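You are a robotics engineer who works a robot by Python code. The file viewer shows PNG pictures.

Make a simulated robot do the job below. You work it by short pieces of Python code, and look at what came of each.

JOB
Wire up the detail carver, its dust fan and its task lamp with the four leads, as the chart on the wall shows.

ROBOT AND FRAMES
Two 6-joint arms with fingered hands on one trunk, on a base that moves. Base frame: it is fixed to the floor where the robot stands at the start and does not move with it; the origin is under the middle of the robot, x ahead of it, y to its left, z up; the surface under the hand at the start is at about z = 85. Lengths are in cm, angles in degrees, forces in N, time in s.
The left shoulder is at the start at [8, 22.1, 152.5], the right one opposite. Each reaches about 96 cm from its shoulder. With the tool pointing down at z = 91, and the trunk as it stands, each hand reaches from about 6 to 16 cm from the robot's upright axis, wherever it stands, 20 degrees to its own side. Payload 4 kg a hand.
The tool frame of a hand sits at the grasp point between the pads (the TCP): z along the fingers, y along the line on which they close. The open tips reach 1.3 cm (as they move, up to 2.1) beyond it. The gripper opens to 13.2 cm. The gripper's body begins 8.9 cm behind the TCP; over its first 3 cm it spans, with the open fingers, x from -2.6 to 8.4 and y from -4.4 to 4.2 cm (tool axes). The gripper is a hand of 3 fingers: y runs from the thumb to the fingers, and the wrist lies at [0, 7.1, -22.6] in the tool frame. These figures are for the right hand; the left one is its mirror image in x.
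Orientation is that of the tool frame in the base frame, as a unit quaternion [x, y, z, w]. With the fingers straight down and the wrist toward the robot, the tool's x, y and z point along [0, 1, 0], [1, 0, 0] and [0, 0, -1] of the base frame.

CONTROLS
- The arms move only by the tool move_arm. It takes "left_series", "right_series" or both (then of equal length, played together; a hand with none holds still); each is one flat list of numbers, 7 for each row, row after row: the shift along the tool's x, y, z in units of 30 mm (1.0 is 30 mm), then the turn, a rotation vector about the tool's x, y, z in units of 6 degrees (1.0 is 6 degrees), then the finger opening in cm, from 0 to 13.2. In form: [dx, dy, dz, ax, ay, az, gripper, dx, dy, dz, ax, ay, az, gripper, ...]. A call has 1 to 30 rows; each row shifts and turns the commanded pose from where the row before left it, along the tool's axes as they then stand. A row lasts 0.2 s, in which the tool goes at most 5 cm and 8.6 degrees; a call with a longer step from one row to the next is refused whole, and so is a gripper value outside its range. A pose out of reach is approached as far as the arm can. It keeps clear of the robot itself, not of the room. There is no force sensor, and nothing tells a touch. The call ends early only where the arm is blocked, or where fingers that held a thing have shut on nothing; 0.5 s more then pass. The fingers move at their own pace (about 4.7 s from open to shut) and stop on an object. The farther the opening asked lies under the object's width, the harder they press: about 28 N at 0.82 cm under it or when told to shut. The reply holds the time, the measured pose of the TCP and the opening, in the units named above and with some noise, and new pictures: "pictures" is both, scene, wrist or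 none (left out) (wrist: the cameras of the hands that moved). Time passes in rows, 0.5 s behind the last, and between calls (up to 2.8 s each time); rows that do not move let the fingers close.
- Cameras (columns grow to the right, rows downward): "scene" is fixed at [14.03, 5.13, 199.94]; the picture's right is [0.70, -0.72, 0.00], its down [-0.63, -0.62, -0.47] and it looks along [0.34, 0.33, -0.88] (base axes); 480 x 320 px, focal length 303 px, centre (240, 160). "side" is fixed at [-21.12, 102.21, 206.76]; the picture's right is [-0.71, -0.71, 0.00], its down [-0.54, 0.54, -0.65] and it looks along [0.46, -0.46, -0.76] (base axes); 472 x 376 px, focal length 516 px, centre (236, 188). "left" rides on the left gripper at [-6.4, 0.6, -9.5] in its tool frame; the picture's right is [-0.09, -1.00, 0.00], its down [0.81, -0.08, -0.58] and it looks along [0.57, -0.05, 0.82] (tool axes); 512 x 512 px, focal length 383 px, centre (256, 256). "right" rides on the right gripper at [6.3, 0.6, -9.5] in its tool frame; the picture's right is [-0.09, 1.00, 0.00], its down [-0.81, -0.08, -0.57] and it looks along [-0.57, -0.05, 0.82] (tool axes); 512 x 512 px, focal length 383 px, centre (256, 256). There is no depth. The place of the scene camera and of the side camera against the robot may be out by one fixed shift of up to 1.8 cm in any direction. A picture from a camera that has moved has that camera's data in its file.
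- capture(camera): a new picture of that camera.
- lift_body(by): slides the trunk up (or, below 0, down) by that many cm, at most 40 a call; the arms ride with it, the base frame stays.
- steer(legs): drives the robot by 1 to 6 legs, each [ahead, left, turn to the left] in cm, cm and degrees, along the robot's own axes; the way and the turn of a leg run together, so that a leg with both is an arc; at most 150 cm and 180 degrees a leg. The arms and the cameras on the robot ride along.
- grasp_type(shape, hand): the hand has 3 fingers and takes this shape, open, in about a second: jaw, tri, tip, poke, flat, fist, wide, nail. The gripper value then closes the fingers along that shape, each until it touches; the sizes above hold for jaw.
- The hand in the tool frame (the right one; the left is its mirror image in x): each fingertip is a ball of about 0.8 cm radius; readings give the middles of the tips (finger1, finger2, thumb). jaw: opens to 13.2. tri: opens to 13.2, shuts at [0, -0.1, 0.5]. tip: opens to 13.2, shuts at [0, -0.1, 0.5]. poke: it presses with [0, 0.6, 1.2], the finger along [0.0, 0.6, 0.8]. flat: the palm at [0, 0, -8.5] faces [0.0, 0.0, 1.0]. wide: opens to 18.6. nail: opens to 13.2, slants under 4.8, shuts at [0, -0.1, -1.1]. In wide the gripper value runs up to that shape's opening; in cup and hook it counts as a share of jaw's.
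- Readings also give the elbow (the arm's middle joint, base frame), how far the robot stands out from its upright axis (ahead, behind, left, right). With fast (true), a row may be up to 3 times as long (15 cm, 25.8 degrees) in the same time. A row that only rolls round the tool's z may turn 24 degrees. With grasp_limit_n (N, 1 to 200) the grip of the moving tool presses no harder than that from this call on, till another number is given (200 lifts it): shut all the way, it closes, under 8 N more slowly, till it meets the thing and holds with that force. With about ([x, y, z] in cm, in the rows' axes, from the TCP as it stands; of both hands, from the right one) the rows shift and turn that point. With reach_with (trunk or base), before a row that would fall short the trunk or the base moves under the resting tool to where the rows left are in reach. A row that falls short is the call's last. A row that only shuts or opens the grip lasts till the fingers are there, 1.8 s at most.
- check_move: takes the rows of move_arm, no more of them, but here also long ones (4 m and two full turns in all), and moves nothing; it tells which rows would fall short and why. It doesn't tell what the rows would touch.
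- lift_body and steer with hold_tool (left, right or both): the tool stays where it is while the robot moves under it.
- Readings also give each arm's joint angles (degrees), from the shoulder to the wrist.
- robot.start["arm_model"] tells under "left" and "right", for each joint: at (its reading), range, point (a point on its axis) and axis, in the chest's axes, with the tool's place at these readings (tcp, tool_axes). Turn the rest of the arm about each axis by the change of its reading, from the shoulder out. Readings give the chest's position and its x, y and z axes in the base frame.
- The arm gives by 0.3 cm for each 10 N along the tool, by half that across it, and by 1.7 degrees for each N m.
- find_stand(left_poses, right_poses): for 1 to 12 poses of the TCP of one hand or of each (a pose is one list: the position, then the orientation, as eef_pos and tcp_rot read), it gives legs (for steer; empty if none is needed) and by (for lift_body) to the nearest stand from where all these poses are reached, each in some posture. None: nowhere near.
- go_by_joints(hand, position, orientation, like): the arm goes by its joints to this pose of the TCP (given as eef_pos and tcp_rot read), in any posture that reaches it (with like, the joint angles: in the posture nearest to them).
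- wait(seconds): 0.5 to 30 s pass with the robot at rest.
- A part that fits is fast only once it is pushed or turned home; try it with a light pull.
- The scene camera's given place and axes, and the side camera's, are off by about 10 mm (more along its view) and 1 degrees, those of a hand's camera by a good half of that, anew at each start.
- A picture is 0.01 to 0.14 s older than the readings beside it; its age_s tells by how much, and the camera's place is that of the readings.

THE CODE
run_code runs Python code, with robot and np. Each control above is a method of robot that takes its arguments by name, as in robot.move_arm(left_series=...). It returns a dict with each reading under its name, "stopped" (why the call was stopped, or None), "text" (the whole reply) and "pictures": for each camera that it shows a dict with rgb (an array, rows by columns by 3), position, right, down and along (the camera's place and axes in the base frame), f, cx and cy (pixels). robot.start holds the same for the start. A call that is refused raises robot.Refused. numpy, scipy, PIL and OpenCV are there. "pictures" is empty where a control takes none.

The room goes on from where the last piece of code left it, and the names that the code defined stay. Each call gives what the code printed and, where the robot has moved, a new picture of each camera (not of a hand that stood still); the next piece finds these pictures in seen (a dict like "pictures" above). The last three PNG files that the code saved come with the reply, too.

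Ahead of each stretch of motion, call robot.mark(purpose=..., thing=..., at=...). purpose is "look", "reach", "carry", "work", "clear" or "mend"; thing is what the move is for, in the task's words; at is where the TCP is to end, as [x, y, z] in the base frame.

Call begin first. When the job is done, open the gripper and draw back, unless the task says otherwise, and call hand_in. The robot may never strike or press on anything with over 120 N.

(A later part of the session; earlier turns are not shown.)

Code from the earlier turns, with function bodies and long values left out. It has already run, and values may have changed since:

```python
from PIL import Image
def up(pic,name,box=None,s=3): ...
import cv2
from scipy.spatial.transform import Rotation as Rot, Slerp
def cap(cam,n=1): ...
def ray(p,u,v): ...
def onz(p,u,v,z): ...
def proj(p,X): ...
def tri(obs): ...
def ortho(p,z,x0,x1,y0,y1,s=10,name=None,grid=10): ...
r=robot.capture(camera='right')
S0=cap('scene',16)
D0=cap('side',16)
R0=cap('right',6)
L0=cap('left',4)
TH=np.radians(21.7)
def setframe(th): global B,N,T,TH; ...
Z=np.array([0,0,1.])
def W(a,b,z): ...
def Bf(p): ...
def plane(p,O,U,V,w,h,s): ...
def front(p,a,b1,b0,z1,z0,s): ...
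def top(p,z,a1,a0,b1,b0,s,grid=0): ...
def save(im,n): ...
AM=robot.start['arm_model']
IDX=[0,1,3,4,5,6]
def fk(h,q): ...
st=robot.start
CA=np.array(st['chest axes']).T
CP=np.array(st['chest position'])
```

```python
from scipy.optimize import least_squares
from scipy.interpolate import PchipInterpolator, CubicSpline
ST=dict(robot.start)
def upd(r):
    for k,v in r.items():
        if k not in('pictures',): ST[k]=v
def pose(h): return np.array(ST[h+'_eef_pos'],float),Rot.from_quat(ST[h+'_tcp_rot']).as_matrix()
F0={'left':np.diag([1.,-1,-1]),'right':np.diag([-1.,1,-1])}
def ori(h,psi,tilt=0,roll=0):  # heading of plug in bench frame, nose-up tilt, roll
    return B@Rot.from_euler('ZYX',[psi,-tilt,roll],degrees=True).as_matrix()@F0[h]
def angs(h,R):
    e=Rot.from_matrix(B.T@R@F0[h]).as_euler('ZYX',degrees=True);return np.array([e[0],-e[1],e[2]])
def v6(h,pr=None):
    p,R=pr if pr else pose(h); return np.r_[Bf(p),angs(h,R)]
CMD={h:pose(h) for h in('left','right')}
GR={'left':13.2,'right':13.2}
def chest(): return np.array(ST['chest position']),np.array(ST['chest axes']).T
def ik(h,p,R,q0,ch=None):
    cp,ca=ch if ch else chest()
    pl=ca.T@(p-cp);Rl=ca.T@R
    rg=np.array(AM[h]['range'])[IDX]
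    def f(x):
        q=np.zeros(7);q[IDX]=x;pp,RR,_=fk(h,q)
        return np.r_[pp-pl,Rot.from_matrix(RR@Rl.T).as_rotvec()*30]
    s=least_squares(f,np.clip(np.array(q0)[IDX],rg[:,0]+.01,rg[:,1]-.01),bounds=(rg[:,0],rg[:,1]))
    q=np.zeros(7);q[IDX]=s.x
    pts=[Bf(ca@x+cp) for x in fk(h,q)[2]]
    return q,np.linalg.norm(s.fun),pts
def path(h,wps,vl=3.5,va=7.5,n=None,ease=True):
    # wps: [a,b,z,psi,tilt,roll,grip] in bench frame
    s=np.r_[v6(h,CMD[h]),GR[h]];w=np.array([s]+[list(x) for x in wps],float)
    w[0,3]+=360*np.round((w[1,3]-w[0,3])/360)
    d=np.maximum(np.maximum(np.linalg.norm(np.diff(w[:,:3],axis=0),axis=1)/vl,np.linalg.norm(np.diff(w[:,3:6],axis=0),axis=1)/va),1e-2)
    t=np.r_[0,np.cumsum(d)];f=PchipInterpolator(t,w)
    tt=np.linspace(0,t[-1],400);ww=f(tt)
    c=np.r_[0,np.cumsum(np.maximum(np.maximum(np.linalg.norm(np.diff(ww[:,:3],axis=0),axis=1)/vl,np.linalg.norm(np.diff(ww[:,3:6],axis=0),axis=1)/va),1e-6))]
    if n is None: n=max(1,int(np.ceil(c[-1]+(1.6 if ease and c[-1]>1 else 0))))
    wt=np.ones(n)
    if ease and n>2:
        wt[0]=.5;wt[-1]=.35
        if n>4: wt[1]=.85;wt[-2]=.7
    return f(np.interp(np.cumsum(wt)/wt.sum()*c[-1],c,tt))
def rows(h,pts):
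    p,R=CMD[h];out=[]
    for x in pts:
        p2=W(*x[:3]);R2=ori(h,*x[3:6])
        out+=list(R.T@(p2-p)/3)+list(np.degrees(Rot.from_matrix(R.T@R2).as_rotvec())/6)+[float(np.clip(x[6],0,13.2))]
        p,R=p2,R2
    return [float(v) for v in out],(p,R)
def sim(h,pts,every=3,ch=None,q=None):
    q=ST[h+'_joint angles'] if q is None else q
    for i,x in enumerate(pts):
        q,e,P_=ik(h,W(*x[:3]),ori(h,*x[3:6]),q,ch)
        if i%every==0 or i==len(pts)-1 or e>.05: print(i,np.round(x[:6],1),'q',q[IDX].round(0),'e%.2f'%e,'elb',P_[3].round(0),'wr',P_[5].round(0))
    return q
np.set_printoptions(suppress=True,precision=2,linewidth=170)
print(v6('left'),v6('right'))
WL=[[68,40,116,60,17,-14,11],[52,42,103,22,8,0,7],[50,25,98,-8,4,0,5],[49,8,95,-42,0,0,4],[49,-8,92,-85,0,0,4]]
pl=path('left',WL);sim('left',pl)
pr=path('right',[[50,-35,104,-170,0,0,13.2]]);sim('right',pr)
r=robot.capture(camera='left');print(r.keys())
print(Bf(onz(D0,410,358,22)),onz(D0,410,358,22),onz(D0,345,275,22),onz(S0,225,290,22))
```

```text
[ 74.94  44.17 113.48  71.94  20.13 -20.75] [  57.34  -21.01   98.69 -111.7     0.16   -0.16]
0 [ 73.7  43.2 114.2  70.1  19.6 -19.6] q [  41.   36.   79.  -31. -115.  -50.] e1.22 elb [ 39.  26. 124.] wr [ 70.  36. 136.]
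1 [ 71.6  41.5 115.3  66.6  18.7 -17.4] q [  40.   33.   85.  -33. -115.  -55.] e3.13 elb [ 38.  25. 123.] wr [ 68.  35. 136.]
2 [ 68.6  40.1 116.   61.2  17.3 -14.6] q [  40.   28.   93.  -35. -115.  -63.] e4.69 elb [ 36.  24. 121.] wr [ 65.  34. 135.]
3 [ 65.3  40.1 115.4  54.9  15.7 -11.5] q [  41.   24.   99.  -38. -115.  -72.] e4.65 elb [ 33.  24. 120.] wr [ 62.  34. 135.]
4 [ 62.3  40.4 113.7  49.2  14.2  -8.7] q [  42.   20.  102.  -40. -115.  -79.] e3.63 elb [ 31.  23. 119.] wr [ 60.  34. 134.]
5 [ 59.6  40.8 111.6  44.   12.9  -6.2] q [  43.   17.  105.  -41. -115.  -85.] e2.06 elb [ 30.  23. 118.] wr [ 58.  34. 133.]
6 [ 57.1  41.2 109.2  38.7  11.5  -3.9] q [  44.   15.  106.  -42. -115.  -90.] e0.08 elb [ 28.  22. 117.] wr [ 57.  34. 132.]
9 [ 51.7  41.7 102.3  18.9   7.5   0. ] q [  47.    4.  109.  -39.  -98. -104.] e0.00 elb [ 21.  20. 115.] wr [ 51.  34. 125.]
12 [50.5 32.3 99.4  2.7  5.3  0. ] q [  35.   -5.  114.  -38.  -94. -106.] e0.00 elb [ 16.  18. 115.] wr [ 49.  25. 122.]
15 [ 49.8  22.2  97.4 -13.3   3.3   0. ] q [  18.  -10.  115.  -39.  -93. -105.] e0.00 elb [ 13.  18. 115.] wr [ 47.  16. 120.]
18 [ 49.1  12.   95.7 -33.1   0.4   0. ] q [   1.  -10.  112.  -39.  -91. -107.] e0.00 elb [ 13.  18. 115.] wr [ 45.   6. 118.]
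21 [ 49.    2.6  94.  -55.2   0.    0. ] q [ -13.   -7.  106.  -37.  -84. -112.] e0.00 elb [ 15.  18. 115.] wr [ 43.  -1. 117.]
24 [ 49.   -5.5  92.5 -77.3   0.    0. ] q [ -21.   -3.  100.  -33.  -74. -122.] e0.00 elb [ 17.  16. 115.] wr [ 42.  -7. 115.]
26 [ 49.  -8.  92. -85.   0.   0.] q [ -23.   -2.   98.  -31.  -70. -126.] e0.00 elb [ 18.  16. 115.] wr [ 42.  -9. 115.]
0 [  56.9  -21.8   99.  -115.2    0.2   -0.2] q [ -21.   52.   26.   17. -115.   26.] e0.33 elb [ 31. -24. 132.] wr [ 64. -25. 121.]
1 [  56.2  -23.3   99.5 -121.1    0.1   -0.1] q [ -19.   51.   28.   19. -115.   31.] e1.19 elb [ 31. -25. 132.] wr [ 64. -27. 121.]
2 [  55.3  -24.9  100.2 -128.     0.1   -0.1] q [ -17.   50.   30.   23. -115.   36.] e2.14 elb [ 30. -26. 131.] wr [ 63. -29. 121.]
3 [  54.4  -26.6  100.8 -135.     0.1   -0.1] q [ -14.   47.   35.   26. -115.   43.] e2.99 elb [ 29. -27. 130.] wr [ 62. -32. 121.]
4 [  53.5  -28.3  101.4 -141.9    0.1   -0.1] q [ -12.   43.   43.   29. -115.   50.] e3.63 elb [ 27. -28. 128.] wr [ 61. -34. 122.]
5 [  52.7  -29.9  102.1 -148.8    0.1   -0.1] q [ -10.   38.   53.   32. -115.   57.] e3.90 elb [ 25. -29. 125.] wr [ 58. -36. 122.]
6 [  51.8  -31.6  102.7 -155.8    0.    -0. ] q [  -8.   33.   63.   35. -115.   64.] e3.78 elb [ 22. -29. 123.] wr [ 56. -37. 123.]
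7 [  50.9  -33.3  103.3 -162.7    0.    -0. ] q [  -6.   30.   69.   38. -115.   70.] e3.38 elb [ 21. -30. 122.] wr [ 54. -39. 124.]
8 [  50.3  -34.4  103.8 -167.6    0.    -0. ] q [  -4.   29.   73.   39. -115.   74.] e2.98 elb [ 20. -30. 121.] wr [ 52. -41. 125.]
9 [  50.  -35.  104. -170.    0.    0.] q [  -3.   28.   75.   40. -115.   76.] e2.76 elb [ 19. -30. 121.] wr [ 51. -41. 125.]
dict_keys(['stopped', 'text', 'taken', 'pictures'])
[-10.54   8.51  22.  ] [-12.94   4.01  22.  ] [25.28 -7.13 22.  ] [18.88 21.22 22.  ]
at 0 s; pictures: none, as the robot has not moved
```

```python
WL=[[70,39,113.5,62,18,-24,11],[52,41,102,20,8,-3,7],[50,25,98,-8,4,0,5],[49,8,95,-42,0,0,4],[49,-8,92,-85,0,0,4]]
pl=path('left',WL[:2]);sim('left',pl,2)
pr=path('right',[[54,-29,98,-140,0,8,13.2],[50,-37,98,-185,0,4,13.2]],n=len(pl));sim('right',pr,2)
for x in pl:
    R=ori('left',*x[3:6]);print(Bf(W(*x[:3])+R@[0,-7.5,.4]),Bf(W(*x[:3])+R@[1.2,7.5,.4]))
print(robot.check_move(left_series=rows('left',pl)[0],right_series=rows('right',pr)[0])['text'])
```

```text
0 [ 74.   42.8 113.5  70.2  19.8 -21.8] q [  41.   35.   81.  -30. -115.  -49.] e0.32 elb [ 39.  25. 124.] wr [ 70.  36. 135.]
1 [ 72.4  40.6 113.5  67.   19.1 -23.2] q [  40.   31.   88.  -28. -115.  -52.] e0.86 elb [ 37.  25. 122.] wr [ 67.  35. 135.]
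2 [ 69.8  39.  113.5  61.6  17.9 -24. ] q [  41.   26.   96.  -27. -115.  -58.] e1.26 elb [ 34.  24. 120.] wr [ 64.  34. 135.]
3 [ 66.7  39.  113.   54.9  16.4 -23.3] q [  43.   22.  101.  -26. -115.  -67.] e1.14 elb [ 32.  24. 119.] wr [ 61.  35. 135.]
4 [ 63.8  39.1 111.7  48.5  14.9 -21.4] q [  45.   19.  105.  -26. -115.  -75.] e0.66 elb [ 30.  24. 118.] wr [ 58.  36. 134.]
6 [ 58.7  39.6 108.2  36.4  12.  -15.5] q [  47.   13.  108.  -29. -112.  -89.] e0.00 elb [ 27.  23. 117.] wr [ 55.  36. 131.]
8 [ 54.2  40.4 104.2  25.4   9.3  -7.6] q [  47.    7.  109.  -33. -104.  -99.] e0.00 elb [ 23.  21. 116.] wr [ 52.  35. 127.]
10 [ 52.  41. 102.  20.   8.  -3.] q [  47.    3.  109.  -36.  -98. -103.] e0.00 elb [ 21.  20. 115.] wr [ 51.  34. 125.]
0 [  56.9  -22.2   98.6 -115.4    0.1    1.4] q [ -20.   49.   30.   16. -115.   26.] e0.44 elb [ 30. -24. 131.] wr [ 63. -25. 121.]
1 [  56.1  -24.1   98.3 -121.6    0.1    4. ] q [ -19.   45.   39.   18. -115.   32.] e1.14 elb [ 28. -25. 128.] wr [ 62. -27. 121.]
2 [  55.2  -26.3   98.1 -129.2    0.     6.5] q [ -16.   39.   49.   20. -115.   39.] e1.28 elb [ 26. -26. 126.] wr [ 59. -29. 120.]
3 [  54.3  -28.3   98.  -137.1    0.     7.9] q [ -14.   34.   57.   22. -115.   45.] e0.92 elb [ 23. -27. 124.] wr [ 57. -31. 121.]
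4 [  53.5  -30.1   98.  -145.     0.     8. ] q [ -12.   32.   62.   25. -115.   52.] e0.42 elb [ 22. -27. 123.] wr [ 56. -33. 121.]
6 [  52.   -33.3   98.  -161.     0.     7.6] q [  -8.   28.   68.   29. -113.   64.] e0.00 elb [ 20. -29. 121.] wr [ 53. -37. 121.]
8 [  50.6  -35.9   98.  -176.8    0.     5.8] q [  -3.   26.   71.   33. -108.   76.] e0.00 elb [ 18. -30. 120.] wr [ 51. -41. 121.]
10 [  50.  -37.   98. -185.    0.    4.] q [  -1.   25.   73.   36. -106.   82.] e0.00 elb [ 17. -30. 120.] wr [ 50. -42. 121.]
[ 67.98  46.16 110.52] [ 80.83  40.73 116.16]
[ 66.65  44.26 110.36] [ 79.03  38.15 116.33]
[ 64.42  43.11 110.25] [ 76.13  35.94 116.42]
[ 61.76  43.65 109.78] [ 72.73  35.31 115.8 ]
[ 59.25  44.23 108.74] [ 69.54  34.78 114.34]
[ 56.95  44.87 107.38] [ 66.54  34.39 112.35]
[ 54.84  45.58 105.87] [ 63.7   34.15 110.04]
[ 52.93  46.36 104.32] [ 60.98  34.05 107.54]
[ 51.2   47.17 102.78] [ 58.36  34.11 104.94]
[ 50.08  47.76 101.73] [ 56.57  34.25 103.09]
[ 49.55  48.06 101.22] [ 55.69  34.35 102.16]
left hand would fall short: row 1, 2, 3 (row 1: joint 5 at its end (1 is at the shoulder); short by 0.9 cm and 1.0 degrees; another posture of the arm reaches the last pose; with reach_with the robot looks for a place from which the rows are in reach)
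right hand would fall short: row 1, 2, 3 (row 1: joint 5 at its end (1 is at the shoulder); short by 1.1 cm and 3.0 degrees; another posture of the arm reaches the last pose; with reach_with the robot looks for a place from which the rows are in reach)
left fingertips at the last pose, as now bent (base frame): [[37.1, 50.9, 101.8], [38.8, 52.4, 102.1], [28.1, 62.8, 101.3]]
right fingertips at the last pose, as now bent (base frame): [[63.2, -23.0, 98.0], [60.9, -23.6, 98.0], [57.8, -9.1, 97.1]]
at 0 s; pictures: scene, side
```

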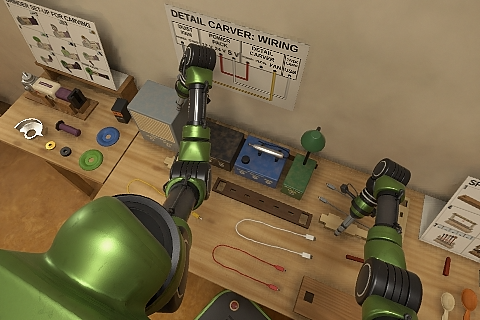

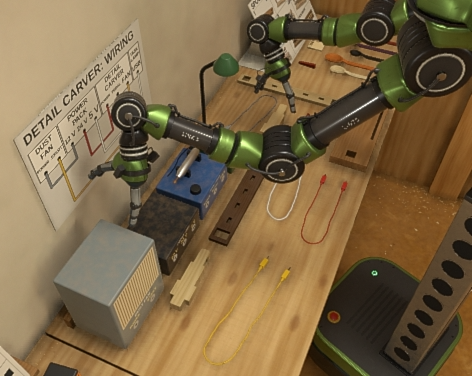

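```python
def fkw(h,q):
    cp,ca=chest();p,R,_=fk(h,q);return ca@p+cp,ca@R
def jpath(h,wps,n=None,vl=3.5,va=7.5,seeds=None):
    q=np.array(ST[h+'_joint angles'],float);Q=[np.r_[q,GR[h],1]]
    p0,R0_=fkw(h,q);dp=CMD[h][0]-p0;dr=Rot.from_matrix(CMD[h][1]@R0_.T).as_rotvec()
    for i,x in enumerate(wps):
        q,e,_=ik(h,W(*x[:3]),ori(h,*x[3:6]),q if not seeds or seeds[i] is None else seeds[i]);assert e<.02,(x,e,q);Q.append(np.r_[q,x[6],0])
    Q=np.array(Q)
    def ev(y):
        p,R=fkw(h,y[:7]);return p+dp*y[8],Rot.from_rotvec(dr*y[8]).as_matrix()@R
    def dist(a,b): return max(np.linalg.norm(a[0]-b[0])/vl,np.degrees(Rot.from_matrix(a[1].T@b[1]).magnitude())/va,1e-6)
    E=[ev(y) for y in Q];t=np.r_[0,np.cumsum([dist(a,b) for a,b in zip(E,E[1:])])]
    f=PchipInterpolator(t,Q);tt=np.linspace(0,t[-1],200);E=[ev(y) for y in f(tt)]
    c=np.r_[0,np.cumsum([dist(a,b) for a,b in zip(E,E[1:])])]
    if n is None:n=int(np.ceil(c[-1]+1.6))
    wt=np.ones(n);wt[0]=.5;wt[-1]=.35
    if n>4: wt[1]=.85;wt[-2]=.7
    return np.array([np.r_[v6(h,ev(y)),y[7]] for y in f(np.interp(np.cumsum(wt)/wt.sum()*c[-1],c,tt))])
def go(L=None,R=None,**kw):
    a={};end={}
    for h,pts in(('left',L),('right',R)):
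        if pts is not None: a[h+'_series'],end[h]=rows(h,pts)
    r=robot.move_arm(**a,**kw);upd(r)
    for h,pts in(('left',L),('right',R)):
        if pts is None: continue
        GR[h]=float(pts[-1][6]);CMD[h]=end[h]
        print(h,'cmd',v6(h,CMD[h]),'meas',v6(h),'grip',ST[h+'_grip_width'],'q',np.array(ST[h+'_joint angles'])[IDX],'\n  tips',ST[h+'_fingertips'])
        if r['stopped']: CMD[h]=pose(h)
    if r['stopped'] or 'short' in r['text']: print('STOP',r['stopped'],r['text'])
    return r
pl=jpath('left',[[68,38.5,112.3,58,17,-24.5,10],[52,41,102,20,8,-3,7]]);sim('left',pl,2)
pr=jpath('right',[[50,-37,98,-185,0,4,13.2]],n=len(pl));sim('right',pr,2)
for x in pl:
    R=ori('left',*x[3:6]);print(Bf(W(*x[:3])+R@[0,-7.5,.4]))
print(robot.check_move(left_series=rows('left',pl)[0],right_series=rows('right',pr)[0])['text'])
```

```text
Traceback (most recent call last):
  File "code7", line 32, in <module>
    pl=jpath('left',[[68,38.5,112.3,58,17,-24.5,10],[52,41,102,20,8,-3,7]]);sim('left',pl,2)
  File "code7", line 8, in jpath
    q,e,_=ik(h,W(*x[:3]),ori(h,*x[3:6]),q if not seeds or seeds[i] is None else seeds[i]);assert e<.02,(x,e,q);Q.append(np.r_[q,x[6],0])
                                                                                                 ^^^^^
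AssertionError: ([68, 38.5, 112.3, 58, 17, -24.5, 10], np.float64(0.7047260097262695), array([  41.77,   22.69,    0.  ,   99.23,  -25.16, -115.  ,  -62.17]))
at 0 s; pictures: none, as the robot has not moved
```

```python
pl=jpath('left',[[68,38.5,112.6,56,15,-29,10],[52,41,102,20,8,-3,7]]);sim('left',pl,2)
pr=jpath('right',[[50,-37,98,-185,0,4,13.2]],n=len(pl));sim('right',pr,2)
for x in pl:
    R=ori('left',*x[3:6]);print(Bf(W(*x[:3])+R@[0,-7.5,.4]))
print(robot.check_move(left_series=rows('left',pl)[0],right_series=rows('right',pr)[0])['text'])
```

```text
Traceback (most recent call last):
  File "code8", line 2, in <module>
    pl=jpath('left',[[68,38.5,112.6,56,15,-29,10],[52,41,102,20,8,-3,7]]);sim('left',pl,2)
  File "code7", line 8, in jpath
    q,e,_=ik(h,W(*x[:3]),ori(h,*x[3:6]),q if not seeds or seeds[i] is None else seeds[i]);assert e<.02,(x,e,q);Q.append(np.r_[q,x[6],0])
                                                                                                 ^^^^^
AssertionError: ([68, 38.5, 112.6, 56, 15, -29, 10], np.float64(0.20614002727340766), array([  44.29,   22.7 ,    0.  ,  100.33,  -19.28, -115.  ,  -64.65]))
at 0 s; pictures: none, as the robot has not moved
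```

```python
pl=jpath('left',[[68,38.5,112.0,52,15,-29,10],[52,41,102,20,8,-3,7]]);sim('left',pl,2)
pr=jpath('right',[[50,-37,98,-185,0,4,13.2]],n=len(pl));sim('right',pr,2)
for x in pl:
    R=ori('left',*x[3:6]);print(Bf(W(*x[:3])+R@[0,-7.5,.4]))
print(robot.check_move(left_series=rows('left',pl)[0],right_series=rows('right',pr)[0])['text'])
```

```text
0 [ 74.3  43.3 113.4  69.7  18.6 -22.6] q [  42.   36.   80.  -28. -115.  -49.] e0.00 elb [ 39.  26. 124.] wr [ 70.  37. 136.]
2 [ 71.1  40.1 113.4  59.8  15.8 -28.8] q [  44.   28.   94.  -20. -114.  -60.] e0.00 elb [ 35.  25. 121.] wr [ 64.  37. 136.]
4 [ 65.8  37.9 110.3  47.1  14.1 -27.3] q [  45.   19.  102.  -19. -112.  -74.] e0.00 elb [ 30.  24. 118.] wr [ 59.  36. 133.]
6 [ 60.2  37.7 106.4  35.2  13.1 -20.7] q [  47.   12.  106.  -22. -108.  -86.] e0.00 elb [ 26.  22. 117.] wr [ 55.  36. 129.]
8 [ 54.7  39.6 103.2  24.4  10.6  -9.5] q [  47.    6.  108.  -31. -101.  -98.] e0.00 elb [ 23.  21. 116.] wr [ 52.  35. 126.]
10 [ 52.  41. 102.  20.   8.  -3.] q [  47.    3.  109.  -36.  -98. -103.] e0.00 elb [ 21.  20. 115.] wr [ 51.  34. 125.]
0 [  57.5  -22.1   98.4 -115.5    0.6    0.9] q [ -21.   51.   26.   16. -113.   26.] e0.00 elb [ 31. -24. 132.] wr [ 64. -25. 121.]
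2 [  57.3  -26.    97.6 -129.7    1.3    4.1] q [ -17.   45.   37.   20. -113.   38.] e0.00 elb [ 29. -26. 129.] wr [ 62. -29. 121.]
4 [  56.3  -30.    97.2 -145.4    1.1    6.2] q [ -12.   39.   48.   25. -111.   50.] e0.00 elb [ 26. -28. 126.] wr [ 59. -33. 120.]
6 [  54.3  -33.3   97.2 -161.1    0.4    6.6] q [  -8.   34.   58.   29. -109.   63.] e0.00 elb [ 23. -29. 123.] wr [ 56. -37. 120.]
8 [  51.6  -36.    97.6 -176.8   -0.1    5.3] q [  -3.   28.   68.   34. -107.   75.] e0.00 elb [ 19. -30. 121.] wr [ 52. -41. 121.]
10 [ 50. -37.  98. 175.   0.   4.] q [  -1.   25.   73.   36. -106.   82.] e0.00 elb [ 17. -30. 120.] wr [ 50. -42. 121.]
[ 68.31  46.61 110.3 ]
[ 67.49  45.49 109.95]
[ 66.13  44.26 109.59]
[ 64.01  43.32 108.45]
[ 61.68  42.97 106.65]
[ 59.28  43.08 104.97]
[ 56.82  43.73 103.5 ]
[ 54.33  44.88 102.34]
[ 51.89  46.38 101.56]
[ 50.31  47.5  101.28]
[ 49.55  48.06 101.22]
every row is in reach
left fingertips at the last pose, as now bent (base frame): [[37.1, 50.8, 101.8], [38.8, 52.4, 102.2], [28.1, 62.8, 101.3]]
right fingertips at the last pose, as now bent (base frame): [[63.2, -23.0, 98.0], [60.9, -23.6, 98.0], [57.8, -9.1, 97.1]]
at 0 s; pictures: scene, side
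```

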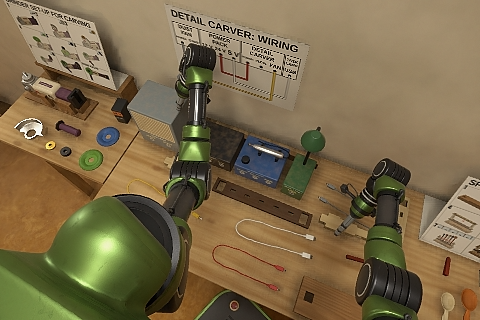

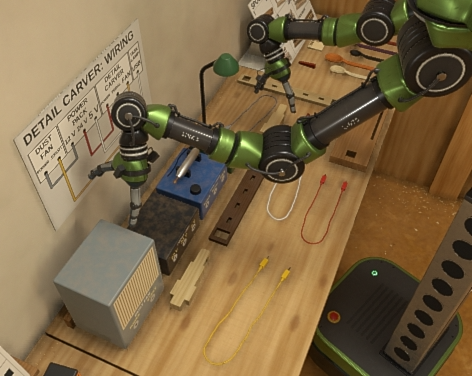

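```python
for z in (106,107,108,109,110):
    print(z,Bf(onz(L0,286,197,z)),Bf(onz(L0,337,365,z)),Bf(onz(L0,510,203,z)))
```

```text
106 [ 78.07  48.96 106.  ] [ 78.95  69.25 106.  ] [ 68.07  49.23 106.  ]
107 [ 77.45  48.06 107.  ] [ 78.27  66.89 107.  ] [ 68.17  48.31 107.  ]
108 [ 76.83  47.16 108.  ] [ 77.59  64.53 108.  ] [ 68.27  47.39 108.  ]
109 [ 76.21  46.25 109.  ] [ 76.9   62.16 109.  ] [ 68.37  46.46 109.  ]
110 [ 75.59  45.35 110.  ] [ 76.22  59.8  110.  ] [ 68.47  45.54 110.  ]
at 0 s; pictures: none, as the robot has not moved
```

```python
robot.mark(purpose='reach',thing='white lead, first plug',at=W(49,-10.5,86.5).round(1).tolist())
go(pl,pr)
V={}
def snap(name,h='left',n=4):
    V[name]=cap(h,n);V[name]['pose']=pose(h);V[name]['tips']=np.array(ST[h+'_fingertips']);V[name]['cmd']=CMD[h];V[name]['h']=h;return V[name]
up(snap('a1'),'a.png',None,2.5)
print(ST['text'])
```

```text
left cmd [ 52.  41. 102.  20.   8.  -3.] meas [ 51.9   40.89 102.03  19.76   8.41  -3.07] grip 6.99 q [  47.4    2.9  109.6  -36.1  -97.9 -102.9] 
  tips [[-1.18, 4.27, 0.44], [1.14, 4.32, 0.5], [0.02, -4.41, 0.4]]
right cmd [ 50. -37.  98. 175.   0.   4.] meas [ 49.82 -37.15  97.88 175.1   -0.22   3.97] grip 13.2 q [  -0.6   24.3   73.9   36.1 -105.8   81.5] 
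  tips [[1.2, 7.38, 0.47], [-1.19, 7.4, 0.52], [-0.02, -7.52, 0.38]]
clock: 3.5
left_eef_pos: [33.1, 57.18, 102.03]
left_tcp_rot: [0.933, 0.351, 0.078, -0.001]
left_grip_width: 6.99
left_shape: jaw
left_fingertips: [[-1.18, 4.27, 0.44], [1.14, 4.32, 0.5], [0.02, -4.41, 0.4]]
left_joint angles: [47.4, 2.9, 0.0, 109.6, -36.1, -97.9, -102.9]
left_elbow: [11.8, 26.4, 115.1]
right_eef_pos: [60.03, -16.1, 97.88]
right_tcp_rot: [0.989, 0.146, 0.007, 0.034]
right_grip_width: 13.2
right_shape: jaw
right_fingertips: [[1.2, 7.38, 0.47], [-1.19, 7.4, 0.52], [-0.02, -7.52, 0.38]]
right_joint angles: [-0.6, 24.3, 0.0, 73.9, 36.1, -105.8, 81.5]
right_elbow: [26.77, -21.72, 119.94]
left joints allow a turn about the tool's z of: [70.0, -20.0]
right joints allow a turn about the tool's z of: [90.0, -20.0]
trunk travel left (down, up): [-77.8, 6.2]
robot x, y, heading: [0.01, -0.14, 0.1]
stands out: [68.8, 29.0, 63.3, 29.2]
chest position: [0.36, 0.14, 152.54]
chest axes: [[1.0, 0.0, -0.0023], [0.0, 1.0, -0.0007], [0.0023, 0.0007, 1.0]]
at 3 s; pictures: scene, right, left, side, a.png
```

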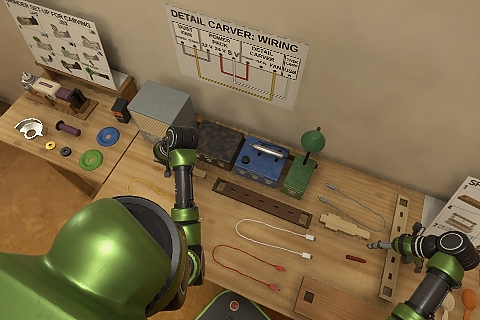

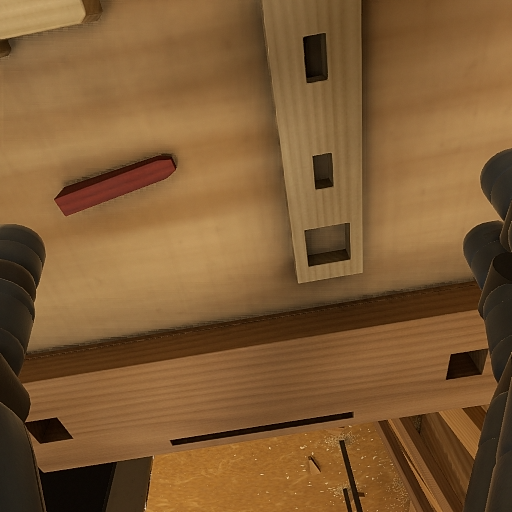

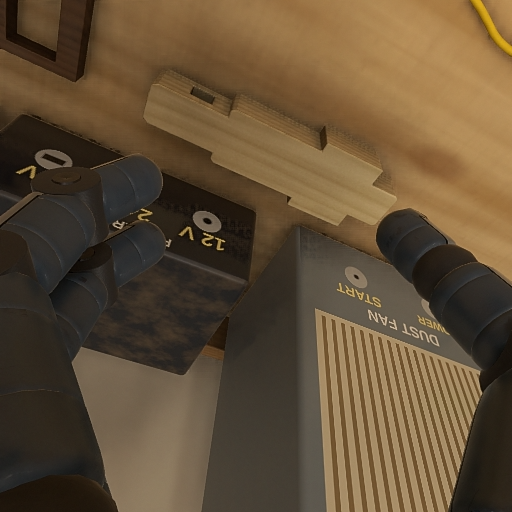

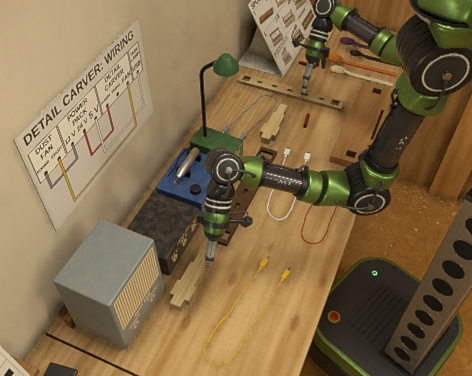

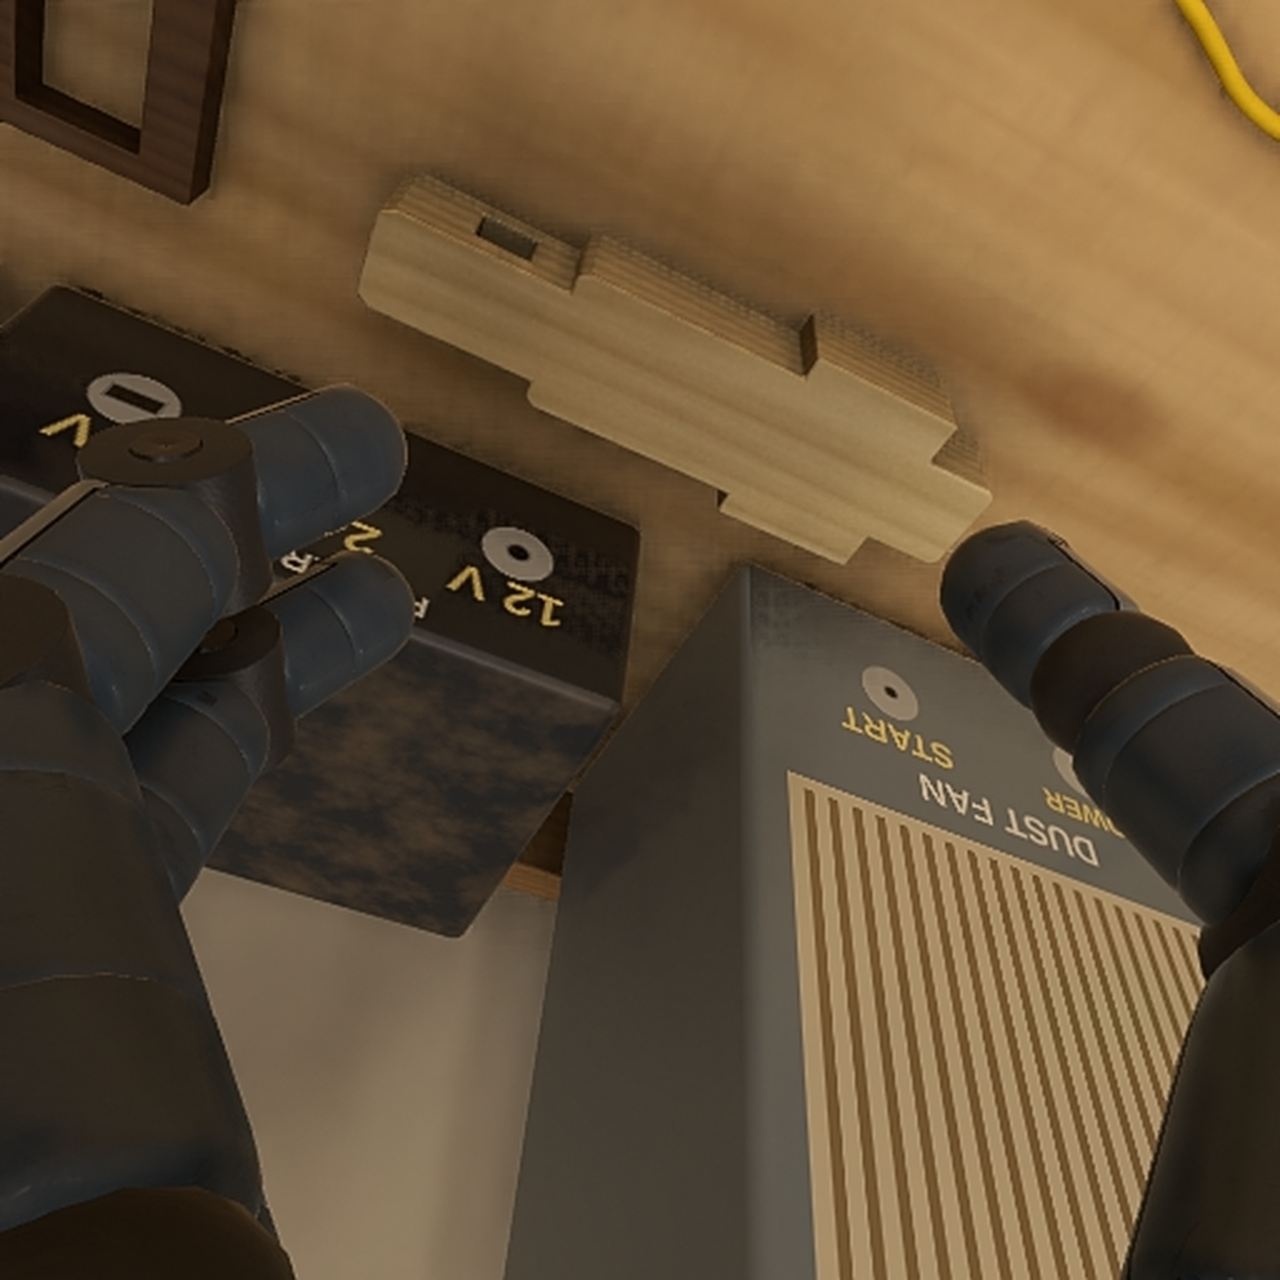

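```python
S1=cap('scene',12);D1=cap('side',12);snap('r1','right')
go(path('left',[[50,26,98,-6,10,0,6]]));snap('a2')
go(path('left',[[49,10,95,-38,8,0,5]]));snap('a3')
def rot(p): return np.ascontiguousarray(p['rgb'][::-1,::-1])
up(V['a2'],'a.png',None,2);up(V['a3'],'b.png',None,2)
save(np.vstack([front(S1,86,58,4,141,108,16),front(D1,86,58,4,141,108,16)]),'c.png')
```

```text
left cmd [50. 26. 98. -6. 10.  0.] meas [49.68 26.02 98.33 -5.78 10.11  0.21] grip 6.16 q [  25.2  -13.   118.3  -38.   -88.3 -100.2] 
  tips [[-1.21, 3.81, 0.44], [1.2, 3.81, 0.5], [-0.01, -4.03, 0.43]]
left cmd [ 49.  10.  95. -38.   8.   0.] meas [ 48.72   9.93  95.09 -37.98   8.19   0.25] grip 5.0 q [  -1.6  -15.   114.9  -37.2  -82.3 -102.4] 
  tips [[-1.23, 3.34, 0.59], [1.19, 3.31, 0.59], [-0.01, -3.39, 0.42]]
at 7 s; pictures: scene, left, side, a.png, b.png, c.png
```

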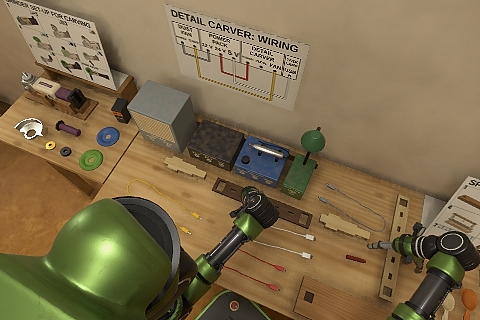

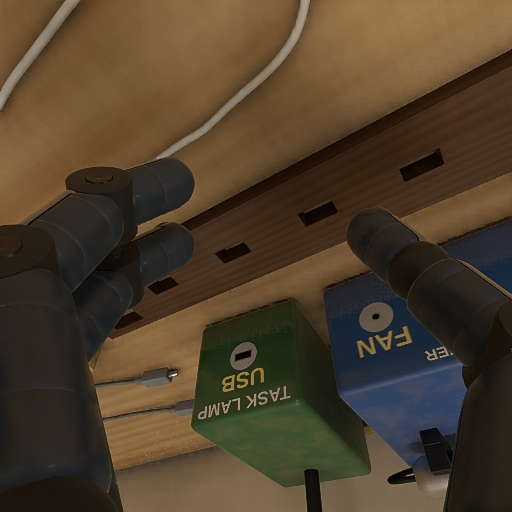

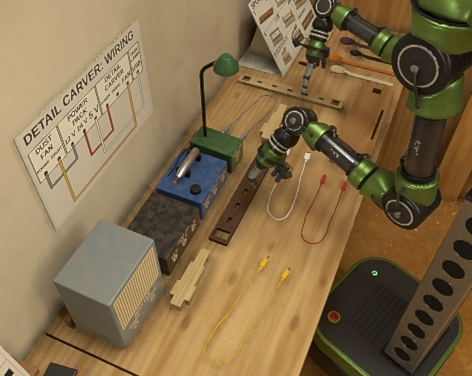

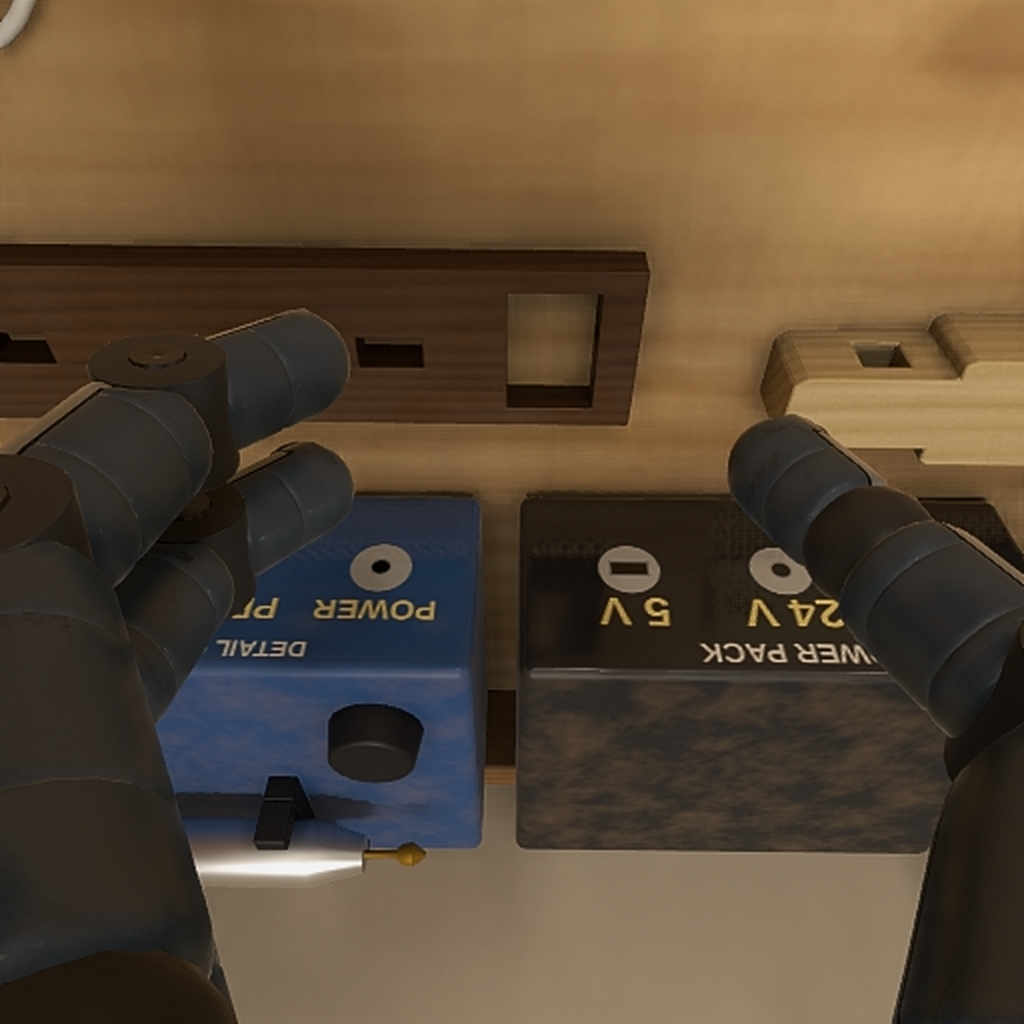

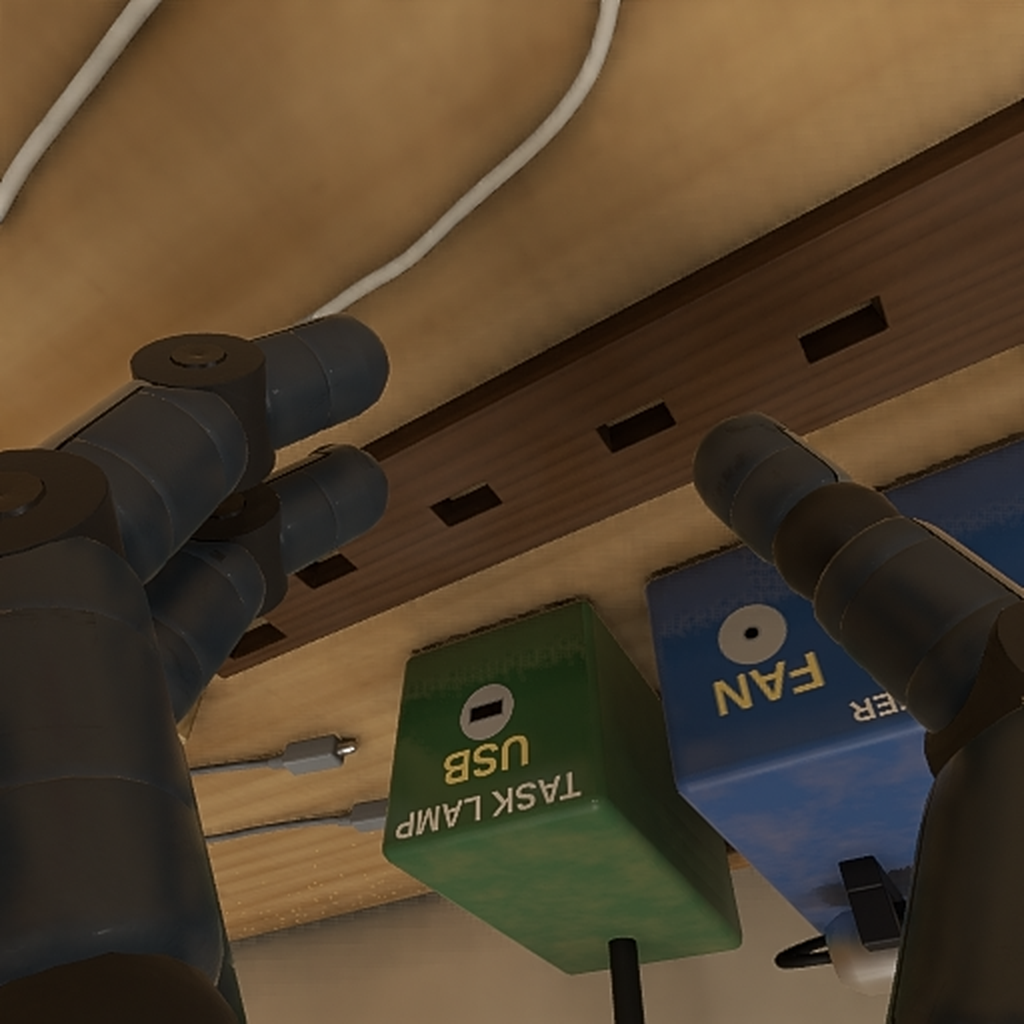

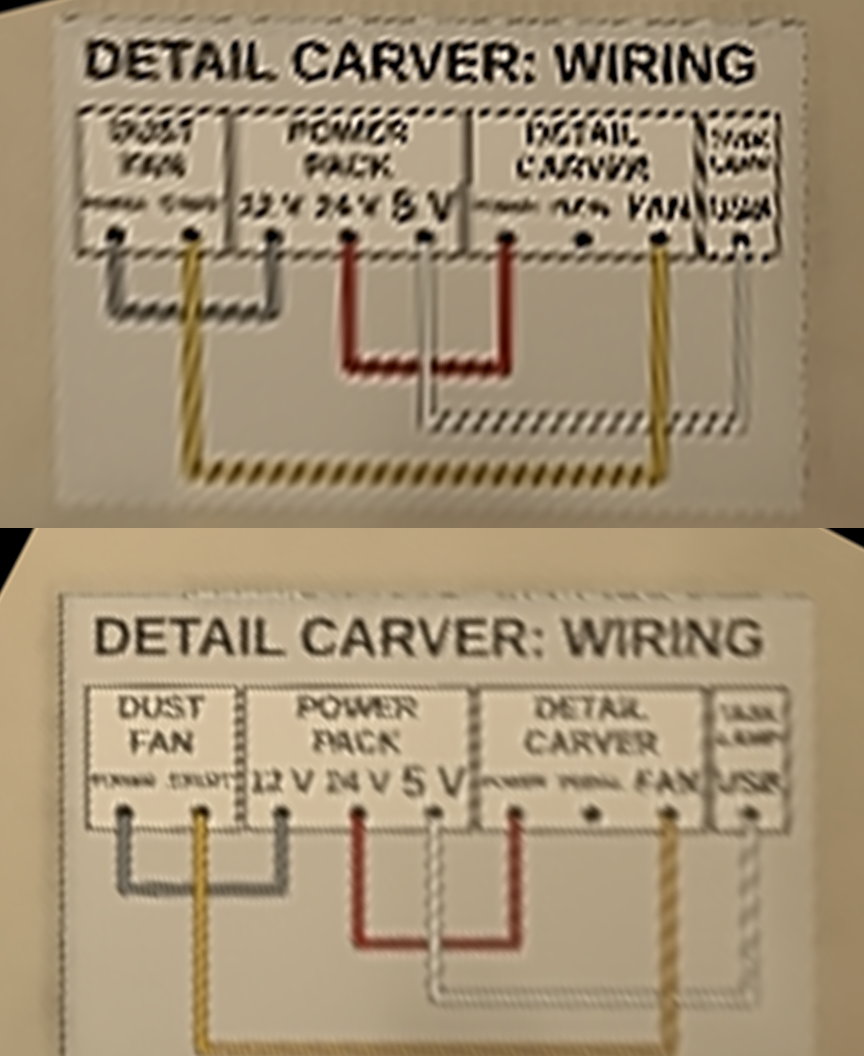

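```python
go(path('left',[[48.8,-5,92,-78,3,0,4.2]]));snap('a4')
up(V['a4'],'a.png',None,2.5)
for k in['a1','a2','a3','a4']:
    p=V[k];P_,R_=p['pose'];print(R_.T@(p['position']-P_),R_.T@p['right']*100,R_.T@p['along']*100)
```

```text
left cmd [ 48.8  -5.   92.  -78.    3.    0. ] meas [ 48.59  -5.11  92.05 -77.75   2.76   0.17] grip 4.27 q [ -20.4   -5.8  101.8  -32.2  -71.  -120.9] 
  tips [[-1.19, 2.87, 0.52], [1.19, 2.84, 0.47], [0.01, -3.01, 0.37]]
[-6.14  0.57 -9.46] [ -9.33 -99.56   0.26] [57.1  -5.14 81.94]
[-6.39  0.7  -9.28] [ -9.26 -99.57  -0.02] [57.31 -5.35 81.77]
[-6.32  0.5  -9.5 ] [ -9.04 -99.59  -0.02] [57.2  -5.21 81.86]
[-6.39  0.6  -9.52] [ -9.14 -99.58  -0.11] [57.32 -5.35 81.76]
at 10 s; pictures: scene, left, side, a.png
```

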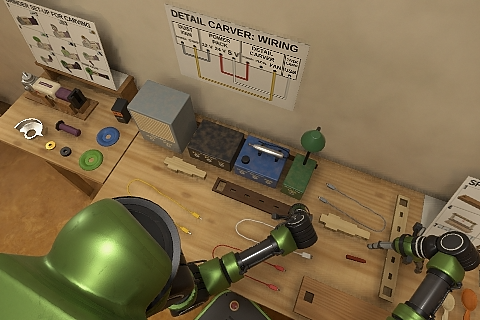

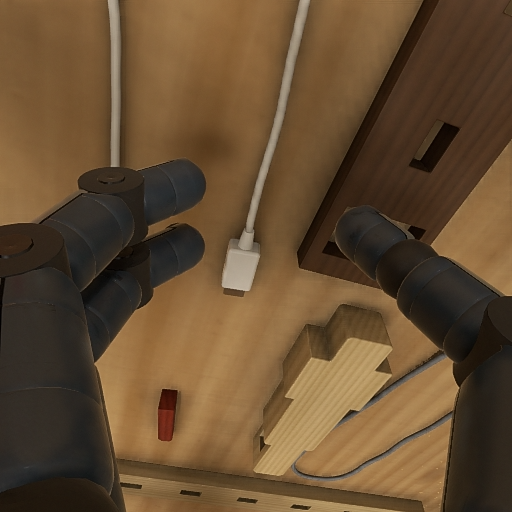

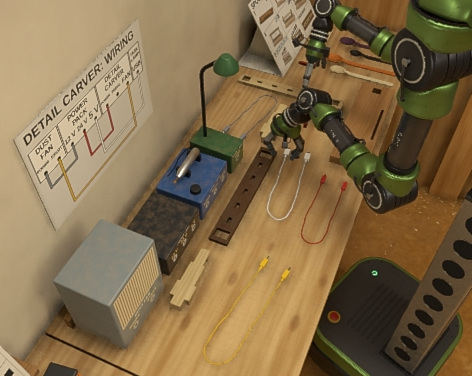

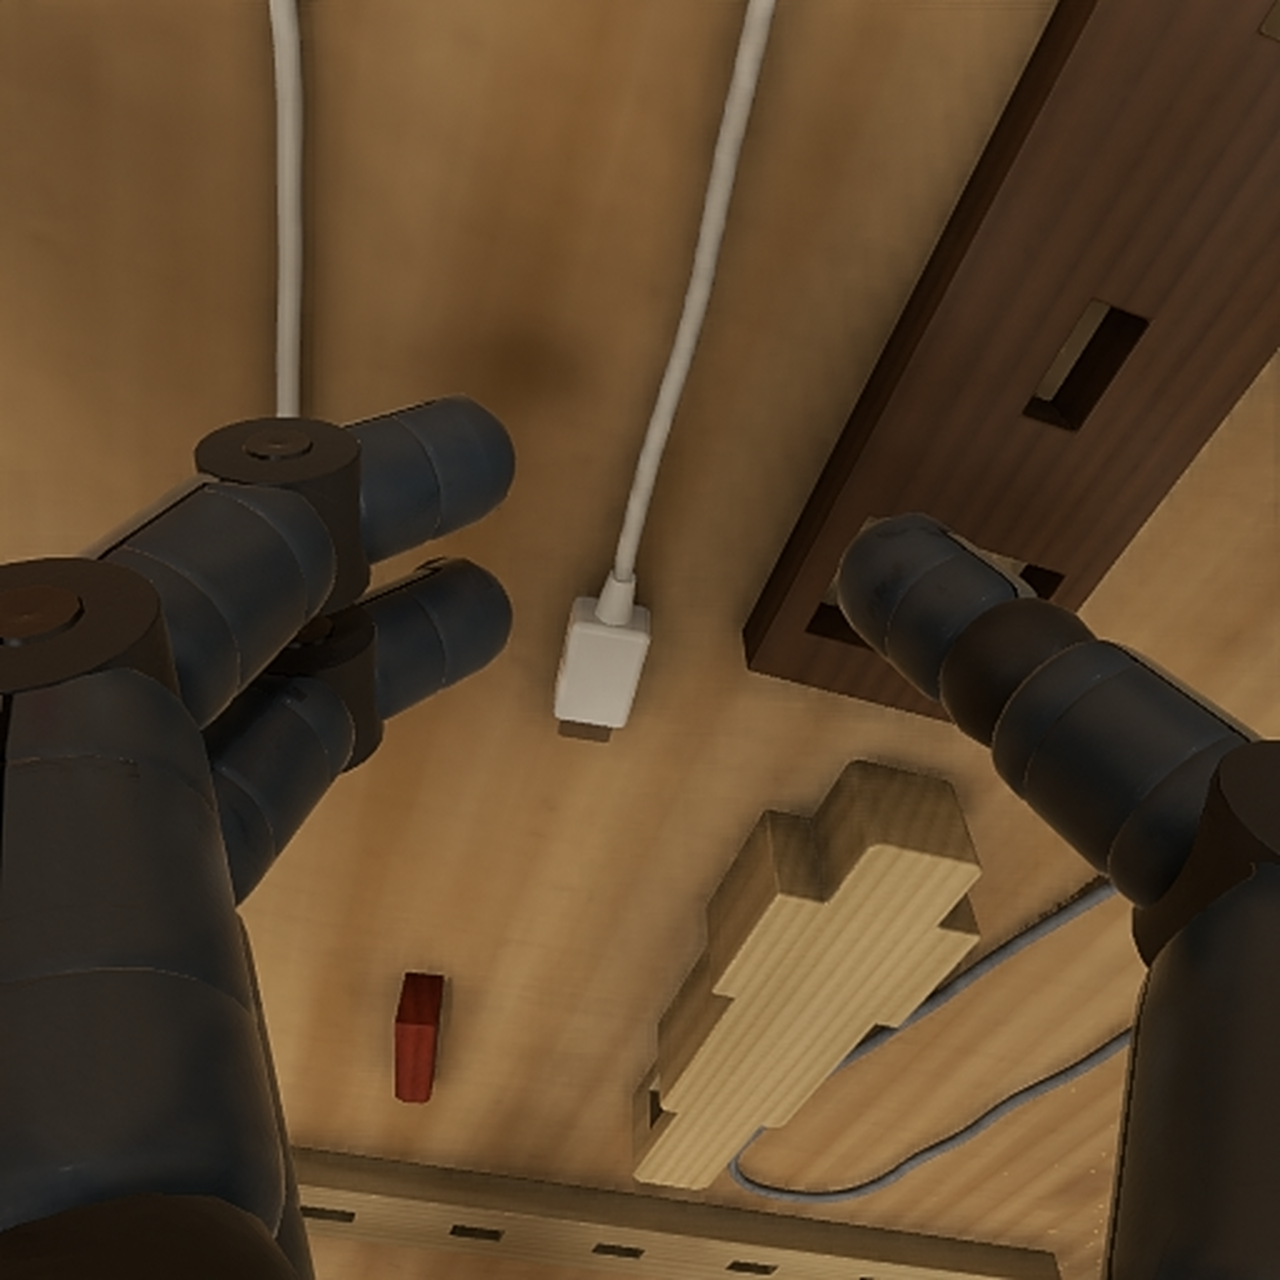

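```python
ps=[robot.capture(camera='left')['pictures']['left'] for i in range(8)]
for p in ps: print(p['position'],p['along']*100,p['age_s'])
up(V['a4'],'a.png',(200,215,290,305),11)
up(V['a4'],'b.png',(130,145,400,295),5)
```

```text
[ 42.7   18.55 101.25] [ 38.81 -47.64 -78.89] 0.09
[ 42.7   18.55 101.25] [ 38.81 -47.64 -78.89] 0.09
[ 42.7   18.55 101.25] [ 38.81 -47.64 -78.89] 0.09
[ 42.7   18.55 101.25] [ 38.81 -47.64 -78.89] 0.09
[ 42.7   18.55 101.25] [ 38.81 -47.64 -78.89] 0.09
[ 42.7   18.55 101.25] [ 38.81 -47.64 -78.89] 0.09
[ 42.7   18.55 101.25] [ 38.81 -47.64 -78.89] 0.09
[ 42.7   18.55 101.25] [ 38.81 -47.64 -78.89] 0.09
at 10 s; pictures: a.png, b.png
```

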